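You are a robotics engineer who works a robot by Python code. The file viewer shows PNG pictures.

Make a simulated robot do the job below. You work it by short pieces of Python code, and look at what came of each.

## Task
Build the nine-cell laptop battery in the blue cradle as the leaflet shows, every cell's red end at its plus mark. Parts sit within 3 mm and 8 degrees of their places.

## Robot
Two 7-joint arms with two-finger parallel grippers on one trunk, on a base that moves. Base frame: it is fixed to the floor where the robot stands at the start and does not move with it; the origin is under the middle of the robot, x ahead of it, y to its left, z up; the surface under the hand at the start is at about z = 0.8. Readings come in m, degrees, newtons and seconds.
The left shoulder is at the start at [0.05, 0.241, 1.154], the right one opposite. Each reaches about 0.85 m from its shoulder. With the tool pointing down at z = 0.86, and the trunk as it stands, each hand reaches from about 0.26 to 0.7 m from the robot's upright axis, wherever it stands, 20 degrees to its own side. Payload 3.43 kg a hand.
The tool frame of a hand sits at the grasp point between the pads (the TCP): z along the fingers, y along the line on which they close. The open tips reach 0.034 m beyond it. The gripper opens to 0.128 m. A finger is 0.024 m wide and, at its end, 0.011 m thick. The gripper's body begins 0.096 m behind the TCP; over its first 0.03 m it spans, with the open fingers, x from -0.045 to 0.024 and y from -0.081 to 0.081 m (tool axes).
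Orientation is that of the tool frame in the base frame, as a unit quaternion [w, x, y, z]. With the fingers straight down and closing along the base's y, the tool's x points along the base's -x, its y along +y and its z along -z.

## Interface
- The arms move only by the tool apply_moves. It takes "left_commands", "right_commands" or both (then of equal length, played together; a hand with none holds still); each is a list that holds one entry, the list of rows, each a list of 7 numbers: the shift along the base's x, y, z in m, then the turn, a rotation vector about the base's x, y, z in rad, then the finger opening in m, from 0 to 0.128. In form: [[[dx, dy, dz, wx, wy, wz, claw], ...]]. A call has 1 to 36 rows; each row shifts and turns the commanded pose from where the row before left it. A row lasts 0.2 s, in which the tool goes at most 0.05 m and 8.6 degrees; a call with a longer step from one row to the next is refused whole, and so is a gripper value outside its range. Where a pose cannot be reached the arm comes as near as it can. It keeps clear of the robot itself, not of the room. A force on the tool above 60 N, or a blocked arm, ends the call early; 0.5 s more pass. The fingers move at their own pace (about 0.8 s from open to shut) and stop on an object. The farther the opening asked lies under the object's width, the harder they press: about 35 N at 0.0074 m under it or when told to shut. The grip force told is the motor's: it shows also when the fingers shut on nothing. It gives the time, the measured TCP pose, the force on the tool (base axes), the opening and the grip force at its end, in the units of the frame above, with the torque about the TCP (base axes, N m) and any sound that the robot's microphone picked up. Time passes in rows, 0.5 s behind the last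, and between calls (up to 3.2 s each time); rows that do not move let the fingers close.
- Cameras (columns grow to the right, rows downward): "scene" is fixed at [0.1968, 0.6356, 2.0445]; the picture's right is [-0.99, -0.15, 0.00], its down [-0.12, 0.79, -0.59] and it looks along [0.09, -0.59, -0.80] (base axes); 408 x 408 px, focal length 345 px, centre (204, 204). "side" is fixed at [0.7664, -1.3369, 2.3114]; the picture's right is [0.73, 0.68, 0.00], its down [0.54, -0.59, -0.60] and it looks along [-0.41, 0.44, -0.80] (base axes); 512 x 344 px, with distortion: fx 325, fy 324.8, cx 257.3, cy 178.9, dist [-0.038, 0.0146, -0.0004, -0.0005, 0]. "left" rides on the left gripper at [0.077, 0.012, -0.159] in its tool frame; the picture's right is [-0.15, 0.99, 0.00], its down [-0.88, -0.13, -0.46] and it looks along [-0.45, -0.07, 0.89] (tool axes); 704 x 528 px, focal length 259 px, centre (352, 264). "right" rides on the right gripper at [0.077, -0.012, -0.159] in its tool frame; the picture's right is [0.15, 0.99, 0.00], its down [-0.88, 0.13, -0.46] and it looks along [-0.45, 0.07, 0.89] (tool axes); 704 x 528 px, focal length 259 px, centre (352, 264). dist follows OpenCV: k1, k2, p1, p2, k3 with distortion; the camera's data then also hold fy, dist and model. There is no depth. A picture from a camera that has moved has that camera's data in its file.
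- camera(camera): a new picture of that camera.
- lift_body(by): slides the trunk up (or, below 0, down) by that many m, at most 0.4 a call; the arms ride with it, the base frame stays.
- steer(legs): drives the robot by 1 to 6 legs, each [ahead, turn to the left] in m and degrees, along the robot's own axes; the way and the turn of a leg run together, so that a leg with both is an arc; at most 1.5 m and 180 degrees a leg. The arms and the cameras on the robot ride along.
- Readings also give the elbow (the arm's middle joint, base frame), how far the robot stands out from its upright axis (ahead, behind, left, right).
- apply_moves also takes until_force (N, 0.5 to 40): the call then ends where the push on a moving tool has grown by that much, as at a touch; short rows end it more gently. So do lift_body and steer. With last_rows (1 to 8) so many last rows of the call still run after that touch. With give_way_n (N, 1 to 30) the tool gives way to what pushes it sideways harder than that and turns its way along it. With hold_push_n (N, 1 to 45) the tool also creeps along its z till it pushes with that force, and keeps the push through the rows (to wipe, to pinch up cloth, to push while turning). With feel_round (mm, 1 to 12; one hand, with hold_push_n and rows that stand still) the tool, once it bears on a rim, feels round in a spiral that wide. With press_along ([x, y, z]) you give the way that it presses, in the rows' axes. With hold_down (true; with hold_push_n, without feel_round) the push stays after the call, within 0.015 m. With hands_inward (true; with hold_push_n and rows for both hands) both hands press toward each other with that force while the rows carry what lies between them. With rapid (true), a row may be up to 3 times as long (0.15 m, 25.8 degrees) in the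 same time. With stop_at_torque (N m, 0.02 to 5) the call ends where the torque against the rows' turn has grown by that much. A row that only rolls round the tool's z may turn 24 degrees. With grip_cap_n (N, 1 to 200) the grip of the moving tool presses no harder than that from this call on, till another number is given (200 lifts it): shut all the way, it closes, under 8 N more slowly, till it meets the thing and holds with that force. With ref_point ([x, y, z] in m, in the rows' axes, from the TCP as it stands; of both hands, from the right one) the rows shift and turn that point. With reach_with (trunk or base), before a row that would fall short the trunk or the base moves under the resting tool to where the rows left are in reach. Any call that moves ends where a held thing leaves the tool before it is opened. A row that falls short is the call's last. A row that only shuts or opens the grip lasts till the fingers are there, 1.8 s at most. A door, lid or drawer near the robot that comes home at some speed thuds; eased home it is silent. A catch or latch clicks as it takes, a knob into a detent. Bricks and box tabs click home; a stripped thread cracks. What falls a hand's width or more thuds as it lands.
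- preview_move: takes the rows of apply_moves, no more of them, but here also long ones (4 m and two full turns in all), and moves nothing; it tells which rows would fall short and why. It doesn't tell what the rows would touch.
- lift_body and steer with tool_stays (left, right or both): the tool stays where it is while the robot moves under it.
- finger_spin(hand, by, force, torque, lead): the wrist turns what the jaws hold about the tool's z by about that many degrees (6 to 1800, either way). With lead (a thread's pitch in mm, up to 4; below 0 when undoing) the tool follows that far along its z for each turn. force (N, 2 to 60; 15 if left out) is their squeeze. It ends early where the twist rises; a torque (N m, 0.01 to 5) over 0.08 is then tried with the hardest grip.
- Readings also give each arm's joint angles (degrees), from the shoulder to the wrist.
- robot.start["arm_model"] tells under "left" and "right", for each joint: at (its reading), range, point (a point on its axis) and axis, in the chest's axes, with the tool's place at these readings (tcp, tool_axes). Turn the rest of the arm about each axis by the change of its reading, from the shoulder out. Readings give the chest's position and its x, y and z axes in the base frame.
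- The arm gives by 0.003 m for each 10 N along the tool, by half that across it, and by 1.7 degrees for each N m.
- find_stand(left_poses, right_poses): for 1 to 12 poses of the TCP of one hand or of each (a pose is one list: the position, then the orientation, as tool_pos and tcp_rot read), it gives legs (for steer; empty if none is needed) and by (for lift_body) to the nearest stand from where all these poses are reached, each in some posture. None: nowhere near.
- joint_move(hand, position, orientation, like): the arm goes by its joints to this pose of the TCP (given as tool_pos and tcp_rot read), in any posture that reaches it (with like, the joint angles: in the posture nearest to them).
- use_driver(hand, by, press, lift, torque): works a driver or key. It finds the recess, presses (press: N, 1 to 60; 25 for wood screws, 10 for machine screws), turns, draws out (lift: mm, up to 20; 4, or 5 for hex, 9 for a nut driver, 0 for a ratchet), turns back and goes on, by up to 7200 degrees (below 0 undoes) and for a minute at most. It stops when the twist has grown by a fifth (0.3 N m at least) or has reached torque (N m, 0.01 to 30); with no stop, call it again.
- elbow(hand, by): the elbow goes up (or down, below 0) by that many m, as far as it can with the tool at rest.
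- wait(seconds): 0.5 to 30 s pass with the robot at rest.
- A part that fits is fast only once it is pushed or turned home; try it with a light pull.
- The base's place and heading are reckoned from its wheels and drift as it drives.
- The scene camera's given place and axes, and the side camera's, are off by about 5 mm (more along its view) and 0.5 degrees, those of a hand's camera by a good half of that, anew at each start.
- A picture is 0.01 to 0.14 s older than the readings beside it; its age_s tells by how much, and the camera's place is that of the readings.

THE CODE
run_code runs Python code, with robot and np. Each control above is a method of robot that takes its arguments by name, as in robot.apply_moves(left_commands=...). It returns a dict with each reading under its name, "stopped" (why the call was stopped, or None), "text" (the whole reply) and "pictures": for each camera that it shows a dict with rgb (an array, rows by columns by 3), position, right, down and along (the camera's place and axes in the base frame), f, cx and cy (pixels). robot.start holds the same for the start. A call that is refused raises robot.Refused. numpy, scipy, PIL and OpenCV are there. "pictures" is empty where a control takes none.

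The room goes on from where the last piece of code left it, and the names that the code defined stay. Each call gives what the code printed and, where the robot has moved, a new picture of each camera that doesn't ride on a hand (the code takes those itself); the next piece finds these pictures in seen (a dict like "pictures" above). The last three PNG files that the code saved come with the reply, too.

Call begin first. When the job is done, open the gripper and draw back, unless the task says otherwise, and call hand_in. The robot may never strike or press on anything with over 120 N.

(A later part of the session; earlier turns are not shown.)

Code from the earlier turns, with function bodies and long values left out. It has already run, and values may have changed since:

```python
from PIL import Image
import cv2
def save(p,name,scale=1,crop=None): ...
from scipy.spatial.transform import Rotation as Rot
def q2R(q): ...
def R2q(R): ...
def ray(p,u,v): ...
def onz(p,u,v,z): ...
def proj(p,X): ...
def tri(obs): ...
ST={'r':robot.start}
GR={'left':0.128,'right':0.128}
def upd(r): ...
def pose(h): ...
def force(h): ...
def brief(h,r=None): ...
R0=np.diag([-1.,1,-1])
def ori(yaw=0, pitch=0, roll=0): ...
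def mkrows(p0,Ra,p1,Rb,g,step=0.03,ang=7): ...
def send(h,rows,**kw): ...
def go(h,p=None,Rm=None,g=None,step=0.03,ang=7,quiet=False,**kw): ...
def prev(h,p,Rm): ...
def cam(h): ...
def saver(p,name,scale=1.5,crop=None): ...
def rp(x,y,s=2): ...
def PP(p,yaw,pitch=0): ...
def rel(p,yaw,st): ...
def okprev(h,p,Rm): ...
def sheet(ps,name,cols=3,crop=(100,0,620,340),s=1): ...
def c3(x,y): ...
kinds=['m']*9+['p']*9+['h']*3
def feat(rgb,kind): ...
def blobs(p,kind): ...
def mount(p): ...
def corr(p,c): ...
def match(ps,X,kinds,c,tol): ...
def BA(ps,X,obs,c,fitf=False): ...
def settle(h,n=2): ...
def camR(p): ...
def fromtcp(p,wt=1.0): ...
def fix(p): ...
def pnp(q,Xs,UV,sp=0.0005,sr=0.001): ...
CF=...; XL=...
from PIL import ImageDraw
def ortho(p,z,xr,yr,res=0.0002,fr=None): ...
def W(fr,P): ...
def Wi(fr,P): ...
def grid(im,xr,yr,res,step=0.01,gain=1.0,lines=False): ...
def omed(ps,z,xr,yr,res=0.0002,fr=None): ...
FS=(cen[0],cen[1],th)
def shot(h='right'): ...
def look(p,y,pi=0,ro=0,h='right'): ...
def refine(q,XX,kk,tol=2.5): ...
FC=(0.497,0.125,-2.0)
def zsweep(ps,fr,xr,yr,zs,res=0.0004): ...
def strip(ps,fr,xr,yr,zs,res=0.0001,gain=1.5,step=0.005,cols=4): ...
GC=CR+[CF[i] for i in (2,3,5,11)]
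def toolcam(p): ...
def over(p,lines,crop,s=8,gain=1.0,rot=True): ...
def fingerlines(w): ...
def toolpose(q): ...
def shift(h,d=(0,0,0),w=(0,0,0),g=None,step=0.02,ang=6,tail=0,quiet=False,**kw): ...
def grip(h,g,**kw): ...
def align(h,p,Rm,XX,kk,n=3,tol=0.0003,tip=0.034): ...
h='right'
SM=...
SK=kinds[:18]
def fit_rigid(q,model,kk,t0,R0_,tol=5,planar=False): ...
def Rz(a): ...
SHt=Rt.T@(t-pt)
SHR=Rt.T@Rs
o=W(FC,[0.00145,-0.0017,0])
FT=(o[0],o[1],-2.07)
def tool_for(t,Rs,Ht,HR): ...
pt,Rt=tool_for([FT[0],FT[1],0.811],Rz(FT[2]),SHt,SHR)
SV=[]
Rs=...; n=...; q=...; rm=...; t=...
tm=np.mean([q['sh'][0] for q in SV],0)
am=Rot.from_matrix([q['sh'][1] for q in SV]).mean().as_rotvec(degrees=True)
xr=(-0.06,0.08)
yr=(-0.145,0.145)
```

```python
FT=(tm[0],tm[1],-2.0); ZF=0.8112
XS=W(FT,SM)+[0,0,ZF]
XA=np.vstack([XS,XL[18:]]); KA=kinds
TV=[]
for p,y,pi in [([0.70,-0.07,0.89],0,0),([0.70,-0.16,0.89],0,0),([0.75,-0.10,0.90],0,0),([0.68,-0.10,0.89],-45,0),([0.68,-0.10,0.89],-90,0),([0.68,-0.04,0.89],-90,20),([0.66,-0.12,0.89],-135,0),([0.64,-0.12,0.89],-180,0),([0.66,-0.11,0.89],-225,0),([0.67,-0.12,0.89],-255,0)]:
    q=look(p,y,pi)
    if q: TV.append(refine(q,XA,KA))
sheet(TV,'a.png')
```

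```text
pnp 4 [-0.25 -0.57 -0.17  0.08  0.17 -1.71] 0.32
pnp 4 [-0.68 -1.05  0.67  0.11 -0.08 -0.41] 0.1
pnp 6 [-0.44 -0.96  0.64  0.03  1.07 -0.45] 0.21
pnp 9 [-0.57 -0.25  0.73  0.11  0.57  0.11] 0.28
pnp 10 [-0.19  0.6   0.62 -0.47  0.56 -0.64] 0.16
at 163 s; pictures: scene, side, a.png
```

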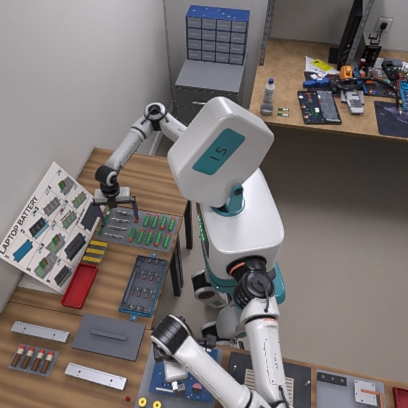

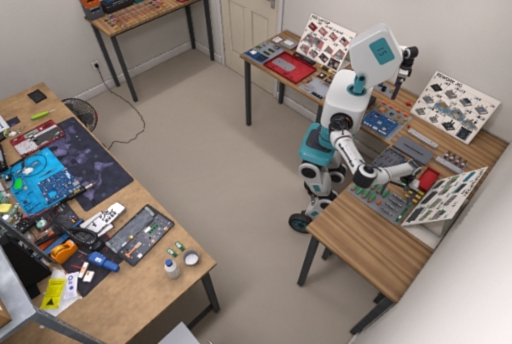

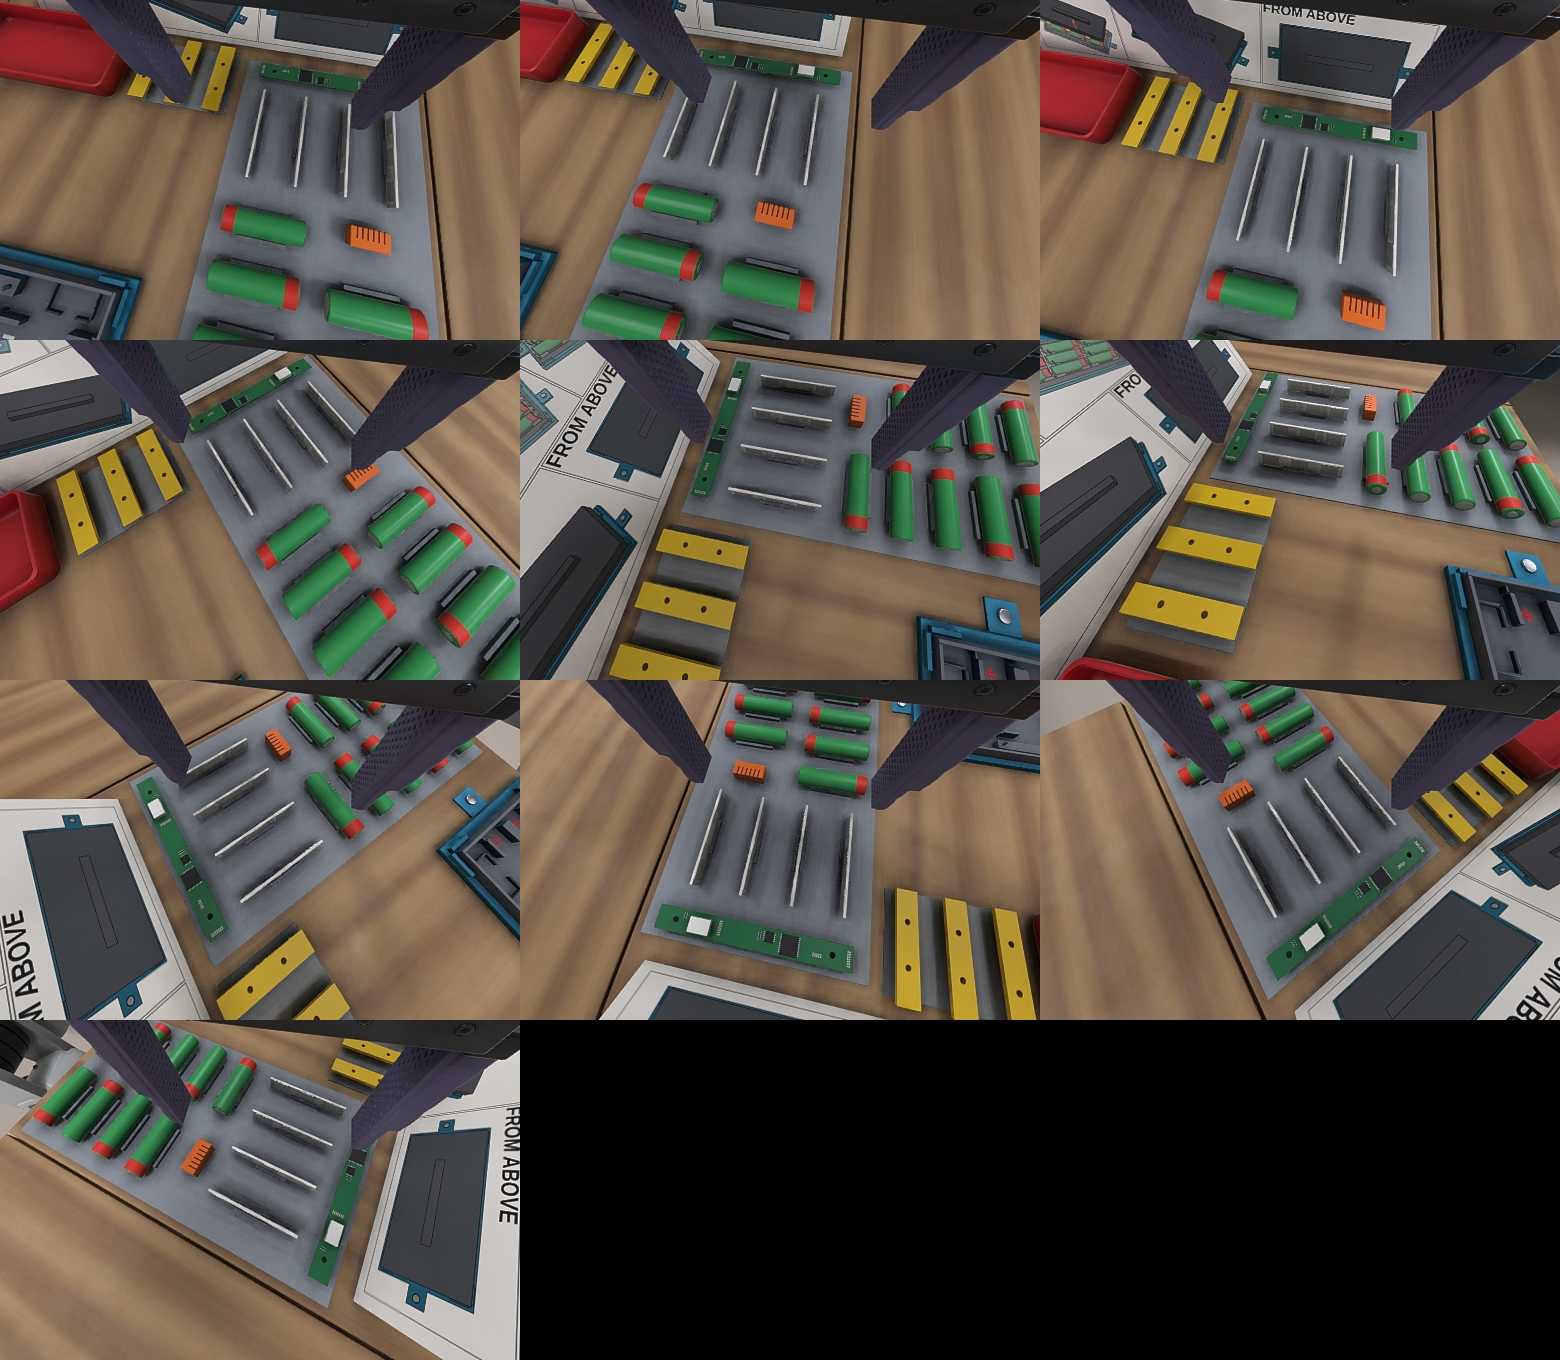

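```python
zs=np.arange(0.800,0.835,0.001)
xr=(0.085,0.28);yr=(-0.33,-0.03)
save(grid(omed(TV,0.8225,xr,yr,0.0002,FT),xr,yr,0.0002),'a.png')
save(grid(omed(TV,0.812,xr,yr,0.0002,FT),xr,yr,0.0002),'b.png')
saver(TV[5],'c.png',8,(260,180,420,320))
```

```text
at 163 s; pictures: a.png, b.png, c.png
```

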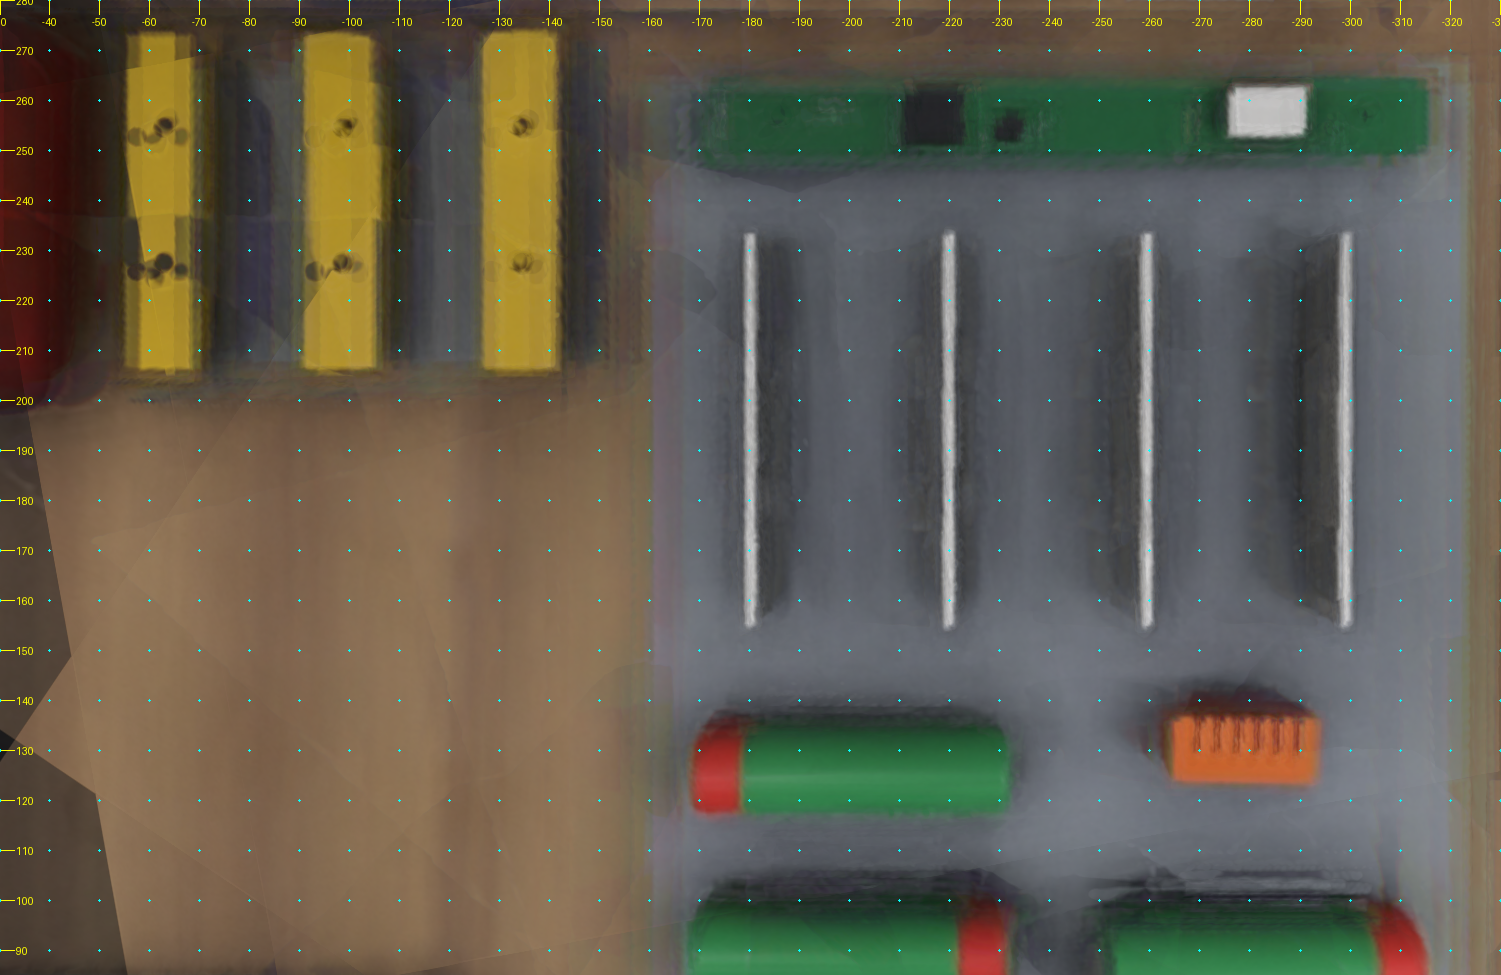

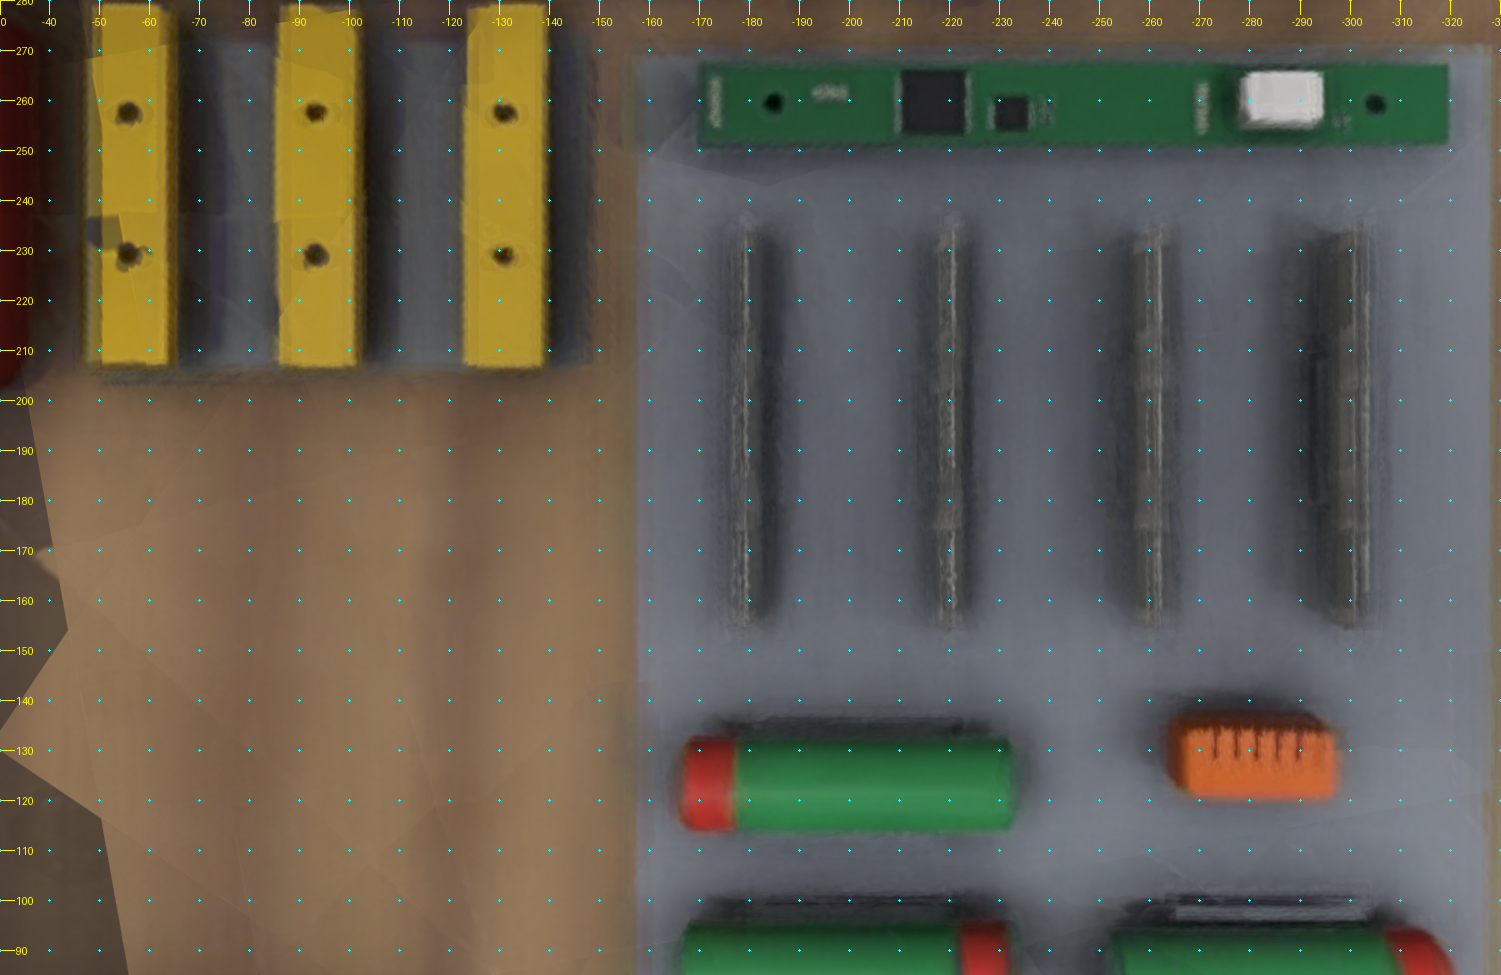

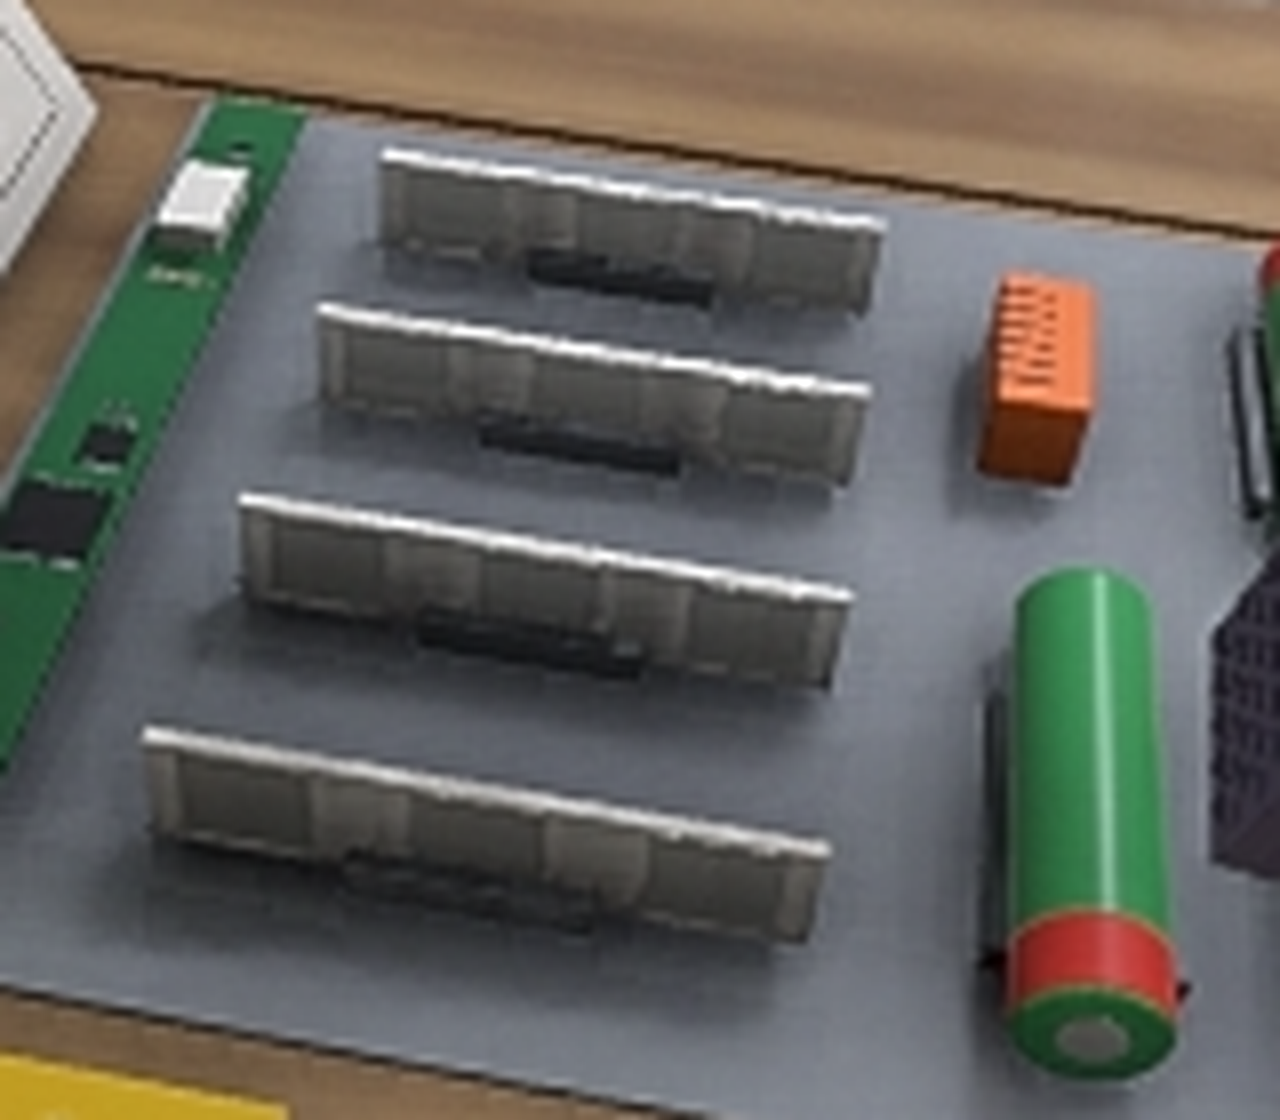

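```python
def topfit(ps,fr,xr,y0,zs,hw=0.004):
    sc=[]
    for z in zs:
        im=np.mean([ortho(p,z,xr,(y0-hw,y0+hw),0.0002,fr).astype(float).mean(2) for p in ps],0); pr=im.mean(0); sc.append((pr.max(),z,y0+hw-(pr.argmax()+0.5)*0.0002))
    return max(sc)
for y0 in (-0.180,-0.220,-0.2595,-0.2992):
    print(np.round(topfit(TV,FT,(0.16,0.19),y0,np.arange(0.816,0.828,0.0003)),4),np.round(topfit(TV,FT,(0.20,0.23),y0,np.arange(0.816,0.828,0.0003)),4))
# vertical-plane rectification
def vortho(p,fr,axis,val,ar,zr,res=0.0001):
    a=np.arange(ar[0],ar[1],res)+res/2; z=np.arange(zr[1],zr[0],-res)-res/2
    ZZ,AA=np.meshgrid(z,a,indexing='ij')
    P=np.stack([AA,np.full_like(AA,val),ZZ],-1) if axis=='y' else np.stack([np.full_like(AA,val),AA,ZZ],-1)
    uv=proj(p,W(fr,P))-0.5
    return cv2.remap(p['rgb'],uv[...,0].astype(np.float32),uv[...,1].astype(np.float32),cv2.INTER_CUBIC)
def vgrid(im,ar,zr,res=0.0001,step=0.005,gain=1.0):
    im=Image.fromarray(np.clip(im*float(gain),0,255).astype(np.uint8)); d=ImageDraw.Draw(im)
    for z in np.arange(np.ceil(zr[0]/step)*step,zr[1],step):
        v=(zr[1]-z)/res; d.text((2,v-5),'%.0f'%(z*1000),fill=(255,255,0))
        for a in np.arange(np.ceil(ar[0]/step)*step,ar[1],step):
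            u=(a-ar[0])/res; d.line([(u-1,v),(u+1,v)],fill=(0,255,255)); d.line([(u,v-1),(u,v+1)],fill=(0,255,255))
    for a in np.arange(np.ceil(ar[0]/step)*step,ar[1],step):
        d.text(((a-ar[0])/res-8,2),'%.0f'%(a*1000),fill=(255,255,0))
    return np.array(im)
ar=(0.145,0.245);zr=(0.795,0.83)
save(np.vstack([vgrid(vortho(p,FT,'y',v,ar,zr),ar,zr) for p,v in [(TV[5],-0.179),(TV[4],-0.2585),(TV[9],-0.181)]]),'a.png',1.3)
SVf=[refine(q,XS,SK) for q in SV]
ar=(-0.045,0.065);zr=(0.808,0.845)
save(np.vstack([vgrid(vortho(p,FT,'y',v,ar,zr),ar,zr,gain=2) for p,v in [(SVf[2],-0.0463),(SVf[0],0.0945),(SVf[2],-0.0348)]]),'b.png',1.3)
```

```text
[200.2398   0.8205  -0.1797] [183.6433   0.8208  -0.1797]
[201.9111   0.8205  -0.2197] [193.9411   0.8205  -0.2195]
[203.8258   0.8202  -0.2598] [198.7253   0.8202  -0.2596]
[204.0007   0.8199  -0.3001] [195.6631   0.8196  -0.3001]
pnp 18 [ 0.17 -0.47  0.02  0.33  0.41 -0.03] 0.07
pnp 18 [ 0.34 -0.28  0.54 -0.02  0.99  0.09] 0.08
pnp 18 [ 0.42  0.12 -0.52 -0.16  0.53 -0.02] 0.06
pnp 15 [-0.21 -0.04  0.17  0.   -0.18 -0.03] 0.07
pnp 18 [ 0.38 -0.34 -0.13  0.3   0.4   0.23] 0.05
pnp 18 [ 0.34  0.09 -0.11 -0.17  0.05  0.9 ] 0.05
pnp 17 [-0.29 -0.05 -0.44  0.17 -0.45  0.68] 0.08
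at 163 s; pictures: a.png, b.png
```

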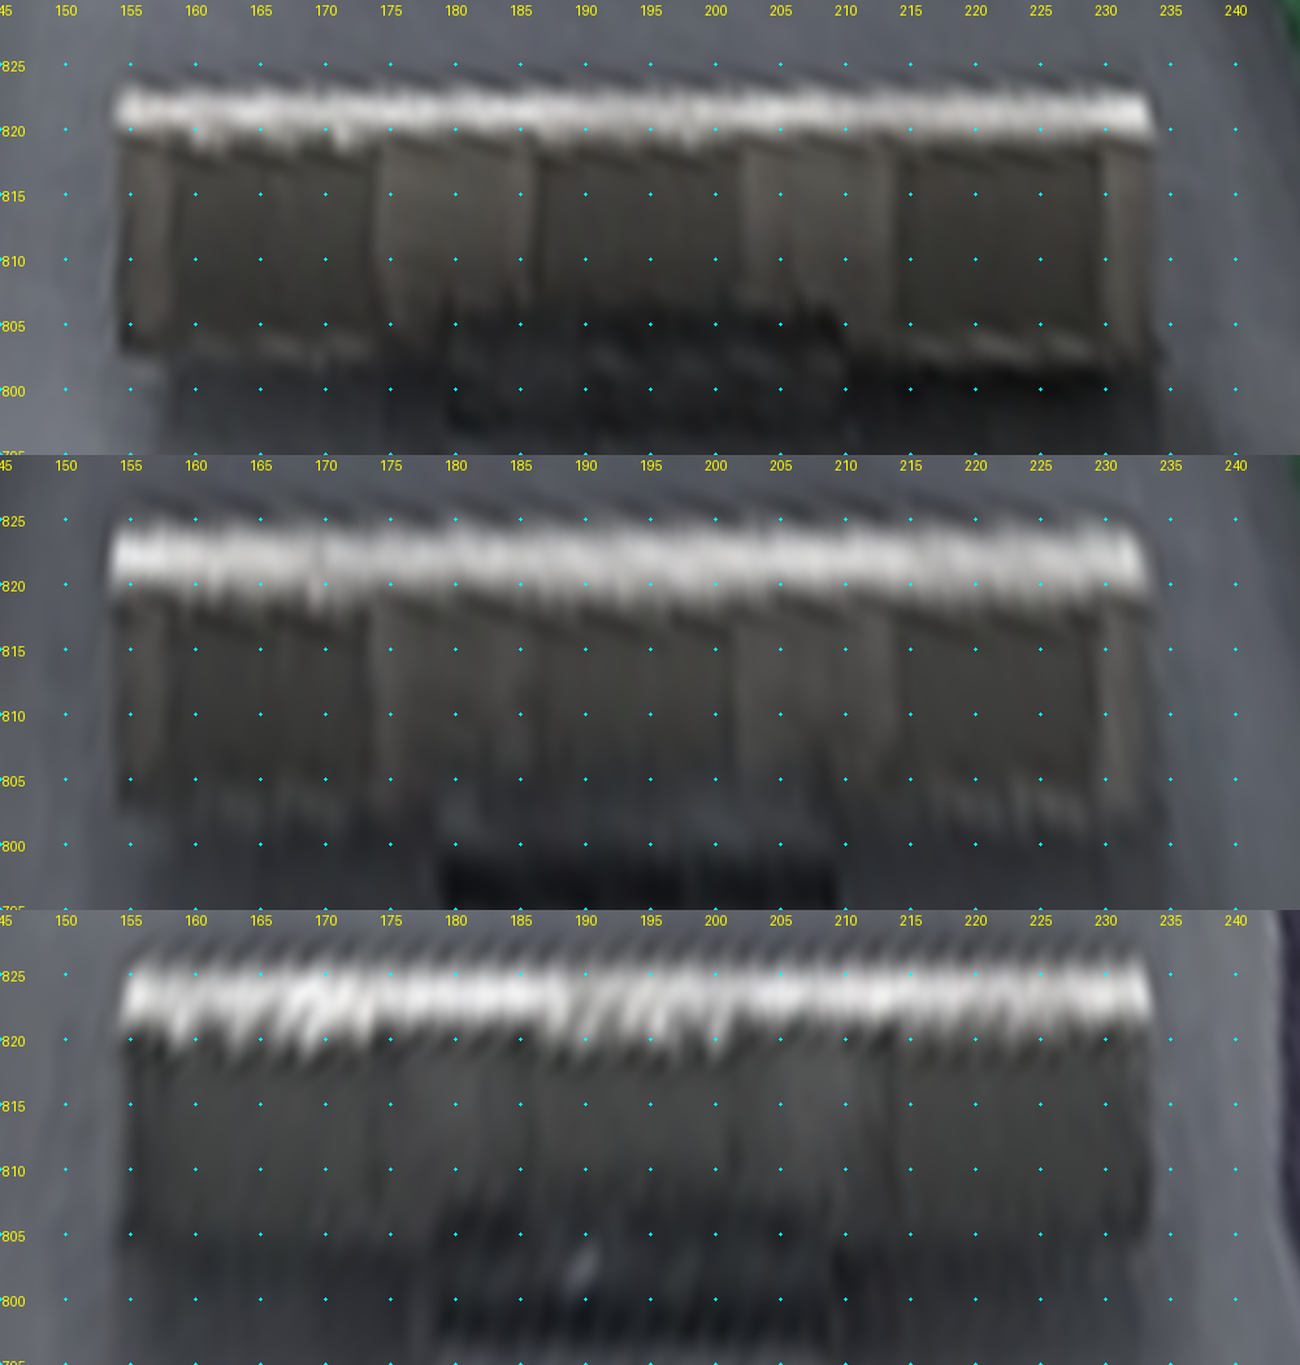

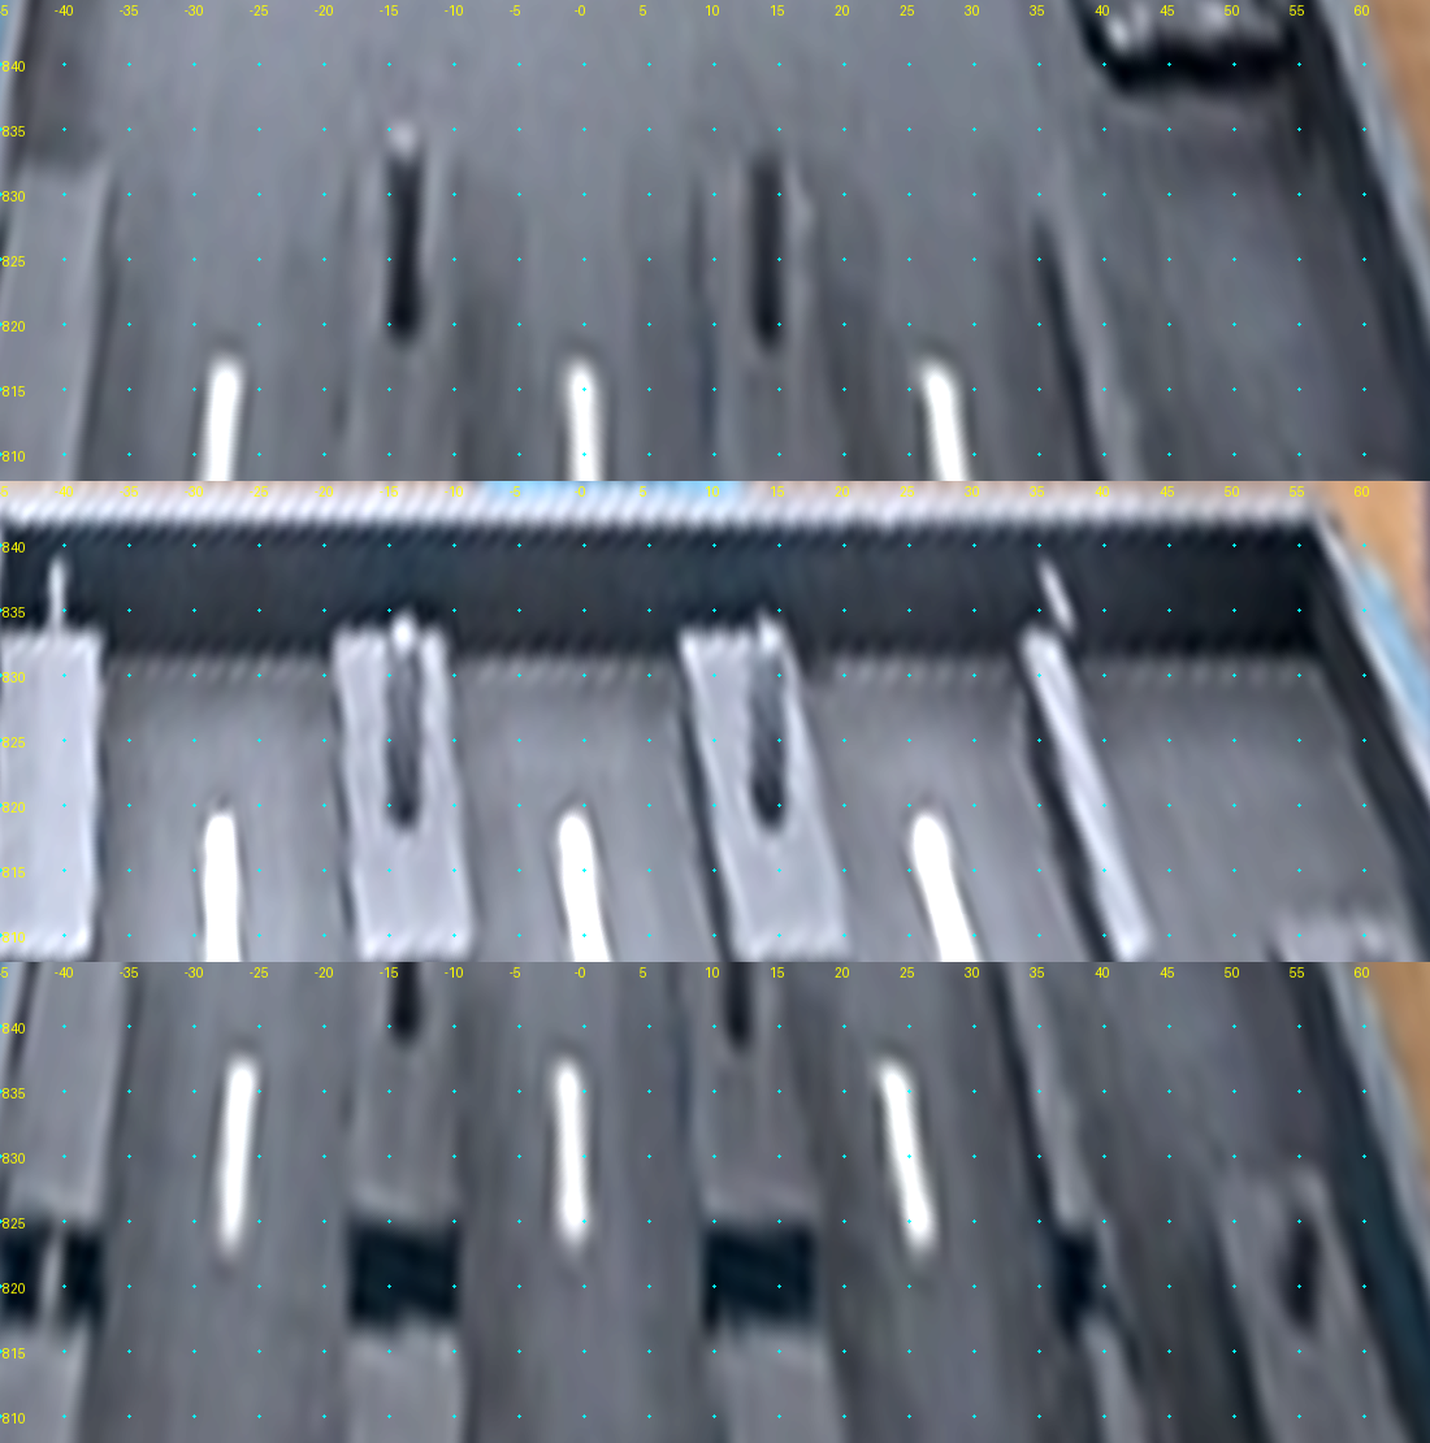

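```python
h='right'
go(h,[0.62,-0.08,0.93],ori(-130),quiet=True); go(h,[0.55,0.10,0.92],ori(-2),quiet=True,g=0.016)
def truepose(h='right',XX=None,kk=None):
    q=shot(h); XX=XS if XX is None else XX; kk=SK if kk is None else kk
    for tl in (2.5,1.0):
        o=match([q],XX,kk,np.zeros(7),tl)
        if len(o)<3: print('few marks',len(o)); return q,*toolpose(q),0
        q2,v,rm=pnp(q,XX[[a[1] for a in o]],np.array([a[2:] for a in o])) if tl==2.5 else pnp(q0,XX[[a[1] for a in o]],np.array([a[2:] for a in o]))
        if tl==2.5: q0=q
        q=q2
    return q,*toolpose(q),len(o)
go(h,[0.53,0.12,0.90],ori(-2),quiet=True); settle(h)
cum=np.zeros(3)
for d in [(0,0,0),(0,0,-3),(0,0,-3),(0,0,-3),(0,0.5,0),(0,0.5,0),(0,0.5,0),(0,-1,0),(0,0,-3),(1,0,0),(0,0,-3),(-1,0,-1),(0,0,0),(0,0,3),(0,0,-3),(0,0,-1),(0,0,-1)]:
    d=np.array(d)/1000; cum+=d
    shift(h,d,tail=2,quiet=True); q,pt,Rt,n=truepose()
    print(d*1000,'tip-cmd',np.round((pt+Rt[:,2]*0.034-cum-[0.53,0.12,0.866])*1000,2),'ang',np.round(Rot.from_matrix(Rt@ori(-2).T).as_rotvec(degrees=True),2),'read-true',np.round((pose(h)[0]-pt)*1000,1),n)
```

```text
[0. 0. 0.] tip-cmd [ 2.05 -0.64  0.32] ang [0.01 0.   0.02] read-true [-0.3  0.7 -0.4] 18
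[ 0.  0. -3.] tip-cmd [ 2.3  -0.66  0.82] ang [0.02 0.07 0.02] read-true [ 0.5 -0.3  0.8] 18
[ 0.  0. -3.] tip-cmd [ 2.2  -0.76  0.12] ang [0.01 0.   0.01] read-true [-0.3 -0.1  0.3] 18
[ 0.  0. -3.] tip-cmd [ 2.18 -0.75  0.48] ang [-0.01 -0.03  0.02] read-true [0.2 0.1 0.7] 18
[0.  0.5 0. ] tip-cmd [ 2.09 -1.19  0.47] ang [ 0.01 -0.03  0.08] read-true [0.2 0.1 0.7] 18
[0.  0.5 0. ] tip-cmd [ 2.09 -0.67  0.63] ang [-0.01 -0.02  0.02] read-true [0.  0.1 0.3] 18
[0.  0.5 0. ] tip-cmd [ 1.91 -1.21  0.49] ang [-0.   -0.02  0.04] read-true [0.  0.1 0.3] 18
[ 0. -1.  0.] tip-cmd [ 1.96 -0.21  0.53] ang [-0.   -0.02  0.04] read-true [-0.   0.1  0.3] 18
[ 0.  0. -3.] tip-cmd [ 2.03 -0.29  0.41] ang [0.   0.01 0.03] read-true [ 1.3  0.8 -0.1] 18
[1. 0. 0.] tip-cmd [ 1.98 -0.04  0.49] ang [-0.03 -0.01  0.04] read-true [ 0.9  1.  -0.1] 18
[ 0.  0. -3.] tip-cmd [ 2.1  -1.12  0.27] ang [-0.   -0.02  0.04] read-true [-0.4 -0.3  0.7] 18
[-1.  0. -1.] tip-cmd [ 2.   -0.27  0.3 ] ang [-0.03 -0.04  0.05] read-true [ 0.4  0.8 -0.5] 18
[0. 0. 0.] tip-cmd [ 1.94 -0.28  0.32] ang [-0.03 -0.04  0.05] read-true [ 0.4  0.8 -0.5] 18
[0. 0. 3.] tip-cmd [ 1.98 -0.33  0.49] ang [-0.06 -0.04  0.04] read-true [-0.1  1.  -0.2] 18
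[ 0.  0. -3.] tip-cmd [ 2.07 -0.35  0.33] ang [-0.03  0.    0.04] read-true [0.  0.2 1.2] 18
[ 0.  0. -1.] tip-cmd [ 2.09 -0.38  0.24] ang [0.02 0.   0.05] read-true [ 0.1 -0.  -0. ] 18
[ 0.  0. -1.] tip-cmd [ 2.1  -0.35  0.08] ang [0.   0.01 0.05] read-true [ 0.4 -0.4 -0.6] 18
at 185 s; pictures: scene, side
```

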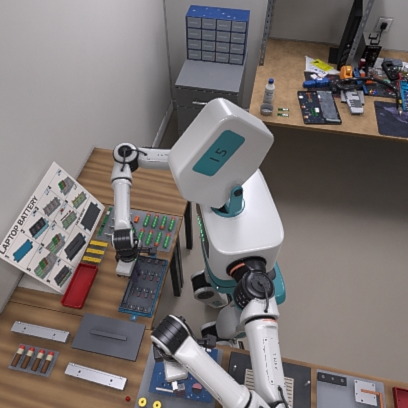

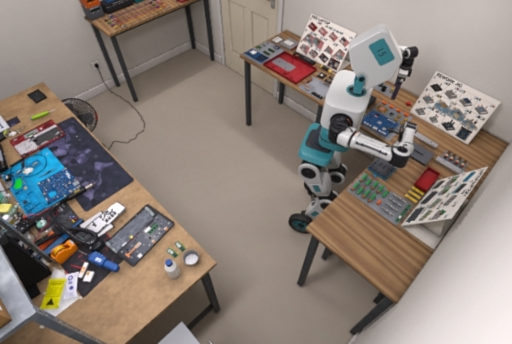

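```python
CM={}
def cm_reset(h): CM[h]=list(pose(h))
def cm_blend(h,p,Rm,k):
    CM[h][0]=CM[h][0]+k*(p-CM[h][0])
    CM[h][1]=Rot.from_rotvec(k*Rot.from_matrix(Rm@CM[h][1].T).as_rotvec()).as_matrix()@CM[h][1]
def send(h,rows,blend=0.15,**kw):
    r=None
    for i in range(0,len(rows),36):
        ch=rows[i:i+36]
        r=upd(robot.apply_moves(**{h+'_commands':[ch]},**kw))
        p0=CM[h][0].copy()
        for w in ch:
            CM[h][0]=CM[h][0]+np.array(w[:3]); CM[h][1]=Rot.from_rotvec(w[3:6]).as_matrix()@CM[h][1]
        p,Rm=pose(h); d=CM[h][0]-p0; moved=np.linalg.norm(d)>0.0015
        if r['stopped'] and 'as much as was asked' in r['stopped'] and np.linalg.norm(d)>0:
            u=d/np.linalg.norm(d); CM[h][0]=p0+u*((p-p0)@u); break
        if r['stopped'] or 'out of reach' in r['text'] or any(k in kw for k in ('hold_push_n','give_way_n')):
            cm_reset(h)
            if 'out of reach' in r['text']: print('!!',[l for l in r['text'].split('\n') if 'out of reach' in l]); r['stopped']=r['stopped'] or 'reach'
            if r['stopped']: break
        elif np.linalg.norm(p-CM[h][0])>0.004: print('!! off by',p-CM[h][0])
        elif moved and np.linalg.norm(force(h))<2.5: cm_blend(h,p,Rm,blend)
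    return r
def go(h,p=None,Rm=None,g=None,step=0.03,ang=7,quiet=False,tail=1,**kw):
    p0,Ra=CM[h]
    if p is None:p=p0
    if Rm is None:Rm=Ra
    if g is not None: GR[h]=g
    r=send(h,mkrows(p0,Ra,p,Rm,GR[h],step,ang)+[[0,0,0,0,0,0,GR[h]]]*tail,**kw)
    if not quiet or r['stopped']: brief(h)
    return r
def brief(h,r=None):
    r=r or ST['r']
    Rm=q2R(r[h+'_tcp_rot']); e=Rot.from_matrix(Rm@R0.T).as_euler('ZYX',degrees=True)
    print(h[0],'t',r['time'],'FT',np.round(Wi(FT,r[h+'_tool_pos'])*1000,1),'ypr',np.round(e,1),'F',r[h+'_wrist_force'],'M',r[h+'_moment'],'w',r[h+'_gripper_width'],'gf',r[h+'_finger_force'],('STOP '+r['stopped'][:90]) if r['stopped'] else '')
    known=('time','left_','right_','trunk travel','robot x','stands out','chest ','stopped in row','right joints allow','left joints allow')
    for l in r['text'].split('\n'):
        if l.strip() and not l.startswith(known): print('   >>',l)
cm_reset('left'); cm_reset('right')
CM['right']=[np.array([0.53,0.12,0.90])+cum+[0.00205,-0.00055,0.0004],ori(-1.97)]
def F(x,y,z): return W(FT,[x/1000,y/1000,z/1000])
def O(yaw=0,pi=0,ro=0): return ori(FT[2]+yaw,pi,ro)
def ft(p): return np.round(Wi(FT,p)*1000,2)
SY=[-179.7,-219.7,-259.7,-299.9]
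go(h,F(224,SY[0],900),O(),g=0.016)
go(h,F(224,SY[0],860),O(),step=0.01)
q=shot(h)
def stripline(q,xr,y0,z,hw=4):
    im=ortho(q,z/1000,(xr[0]/1000,xr[1]/1000),((y0-hw)/1000,(y0+hw)/1000),0.0001,FT).astype(float).mean(2)
    pr=im.mean(0); w=np.clip(pr-(pr.max()+np.median(pr))/2,0,None); return y0+hw-((w*np.arange(len(w))).sum()/w.sum()+0.5)*0.1
print(ft(toolpose(q)[0]),stripline(q,(158,175),SY[0],820),stripline(q,(185,205),SY[0],820))
saver(q,'a.png',6,(270,100,470,300))
```

```text
r t 187.0 FT [ 223.5 -177.9  900.3] ypr [-1.8  0.2  0.2] F [-0.5, -0.1, -0.8] M [0.0, -0.03, 0.01] w 0.0157 gf 0.0 
r t 188.3 FT [ 224.6 -180.1  860.3] ypr [-2.1 -0.  -0.2] F [0.3, -0.5, 0.8] M [-0.01, 0.02, 0.02] w 0.0157 gf 0.0 
[ 224.82 -179.68  860.04] -179.0610386832152 -179.0936914705587
at 188 s; pictures: scene, side, a.png
```

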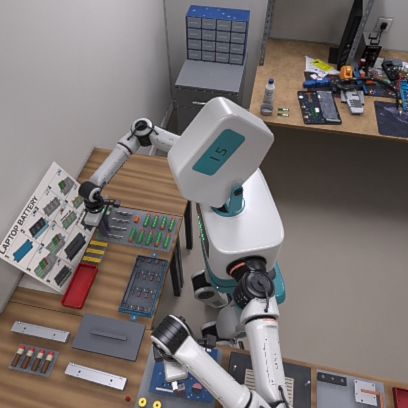

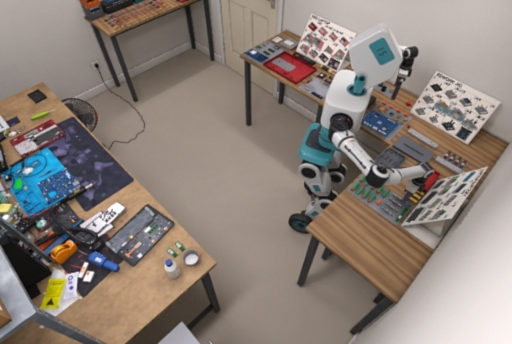

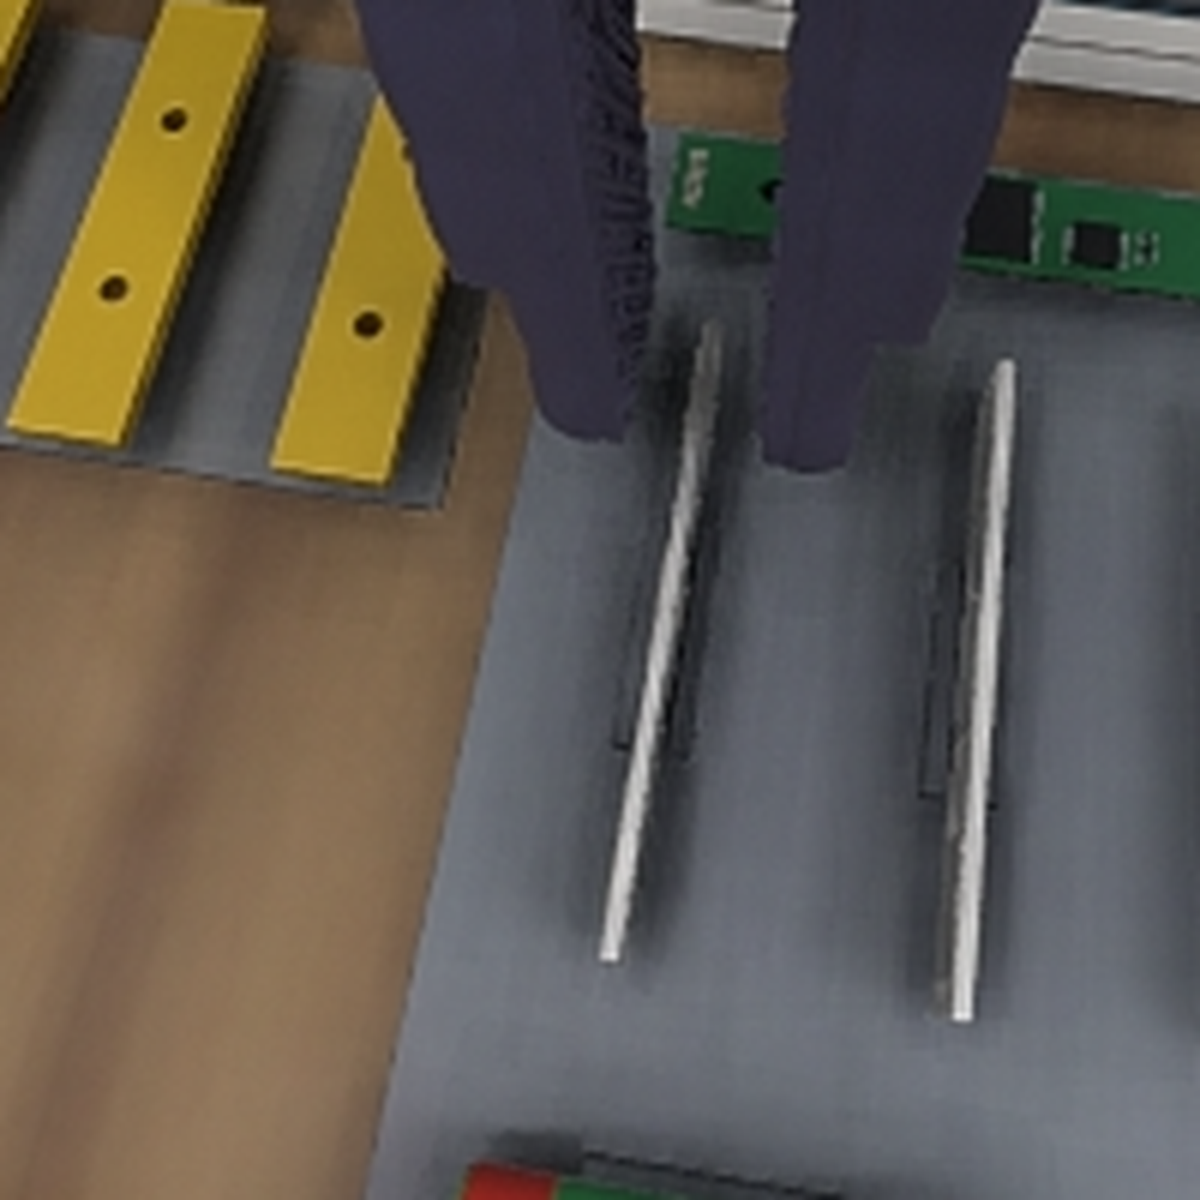

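```python
go(h,F(224,-179.4,848.5),O(),step=0.004)
qg=shot(h); print(ft(toolpose(qg)[0]))
grip(h,0.0)
shift(h,[0,0,0.012],step=0.003)
shift(h,[0,0,0.03],step=0.01,tail=1)
def tortho(p,z,xr,yr,res=0.0001):
    # view in the tool frame, shown with tool -x up, tool +y left ; coordinates (a,b)=(-x_tool,y_tool)
    q=toolcam(p)
    xs=np.arange(xr[1],xr[0],-res)-res/2; ys=np.arange(yr[1],yr[0],-res)-res/2
    XX,YY=np.meshgrid(xs,ys,indexing='ij')
    uv=proj(q,np.stack([-XX,YY,np.full_like(XX,z)],-1))-0.5
    return cv2.remap(p['rgb'],uv[...,0].astype(np.float32),uv[...,1].astype(np.float32),cv2.INTER_CUBIC)
def inhand_strip(p,z):
    xr=(-0.08,-0.015);yr=(-0.006,0.006)
    im=tortho(p,z,xr,yr).astype(float).mean(2)
    out=[]
    for rows in (slice(50,150),slice(400,500)):
        pr=im[rows].mean(0); w=np.clip(pr-(pr.max()+np.median(pr))/2,0,None); out.append(6-((w*np.arange(len(w))).sum()/w.sum()+0.5)*0.1)
    c0=int((6-out[1])/0.1); pr=im[:,c0-5:c0+6].mean(1); hi=np.median(pr[400:500]); lo=np.median(pr[-40:])
    k=500+np.argmax(pr[500:]<(hi+lo)/2)
    return np.round(out,2),-15-k*0.1
q=shot(h); print(inhand_strip(q,0.0285))
xr=(-0.08,0.01);yr=(-0.02,0.02)
save(grid(tortho(q,0.0285,xr,yr),xr,yr,0.0001,0.005),'a.png')
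```

```text
r t 189.2 FT [ 223.9 -179.4  848.1] ypr [-2.1 -0.  -0.2] F [-0.1, -0.5, -0.4] M [-0.02, -0.02, 0.0] w 0.0157 gf 0.0 
[ 224.49 -179.27  848.07]
r t 190.4 FT [ 223.9 -179.4  848.2] ypr [-2.1 -0.  -0.2] F [-0.1, 0.3, -1.1] M [0.01, 0.05, -0.01] w 0.0019 gf 35.7 
r t 191.8 FT [ 224.4 -179.5  861. ] ypr [-2.1 -0.  -0.2] F [-0.2, 0.4, 0.4] M [0.01, 0.0, 0.0] w 0.0019 gf 35.2 
r t 192.8 FT [ 223.7 -181.   890.9] ypr [-2.1 -0.  -0.2] F [0.0, 0.2, 0.9] M [-0.01, -0.02, -0.01] w 0.0019 gf 34.6 
(array([0.26, 0.34]), np.float64(-70.30000000000001))
at 193 s; pictures: scene, side, a.png
```

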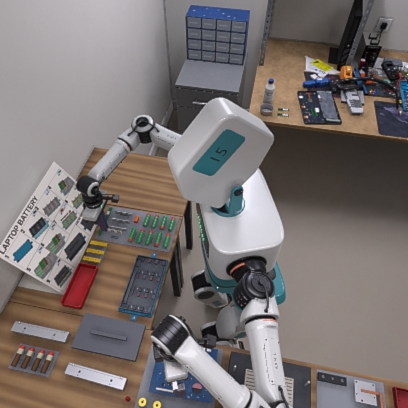

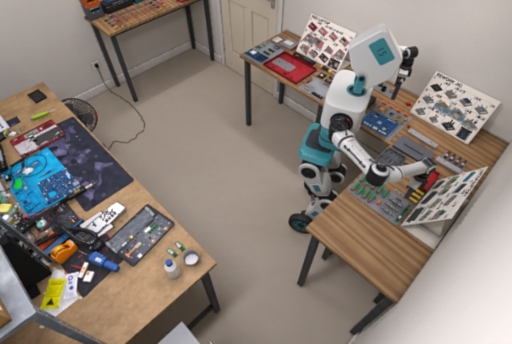

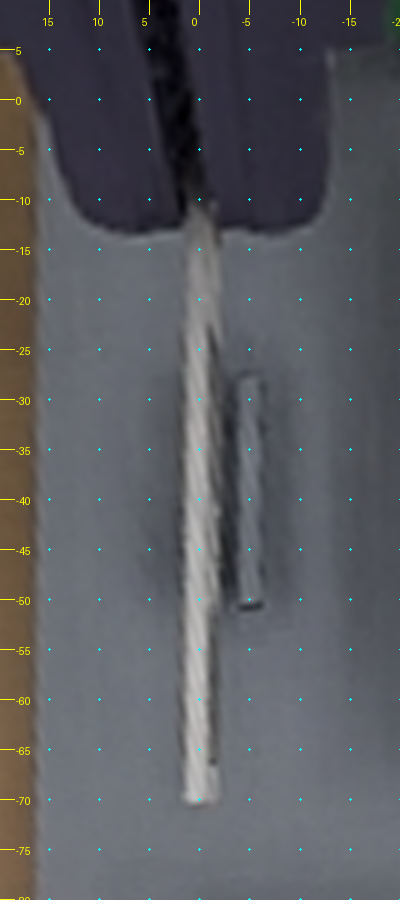

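```python
ims=[]
for x0 in (0.041,-0.041):
    row=[]
    for y0 in (0.1055,0.03515,-0.03515,-0.1055):
        xr=(x0-0.008,x0+0.008);yr=(y0-0.009,y0+0.009)
        GG=[p for p in CF if np.linalg.norm((p['position']-W(FS,[x0,y0,0]))[:2])<0.13]
        row.append(grid(omed(GG,0.8123,xr,yr,0.00005,FS),xr,yr,0.00005,0.002,2.0)[:320,:360])
    ims.append(np.hstack(row))
save(np.vstack(ims),'a.png')
```

```text
at 193 s; pictures: a.png
```

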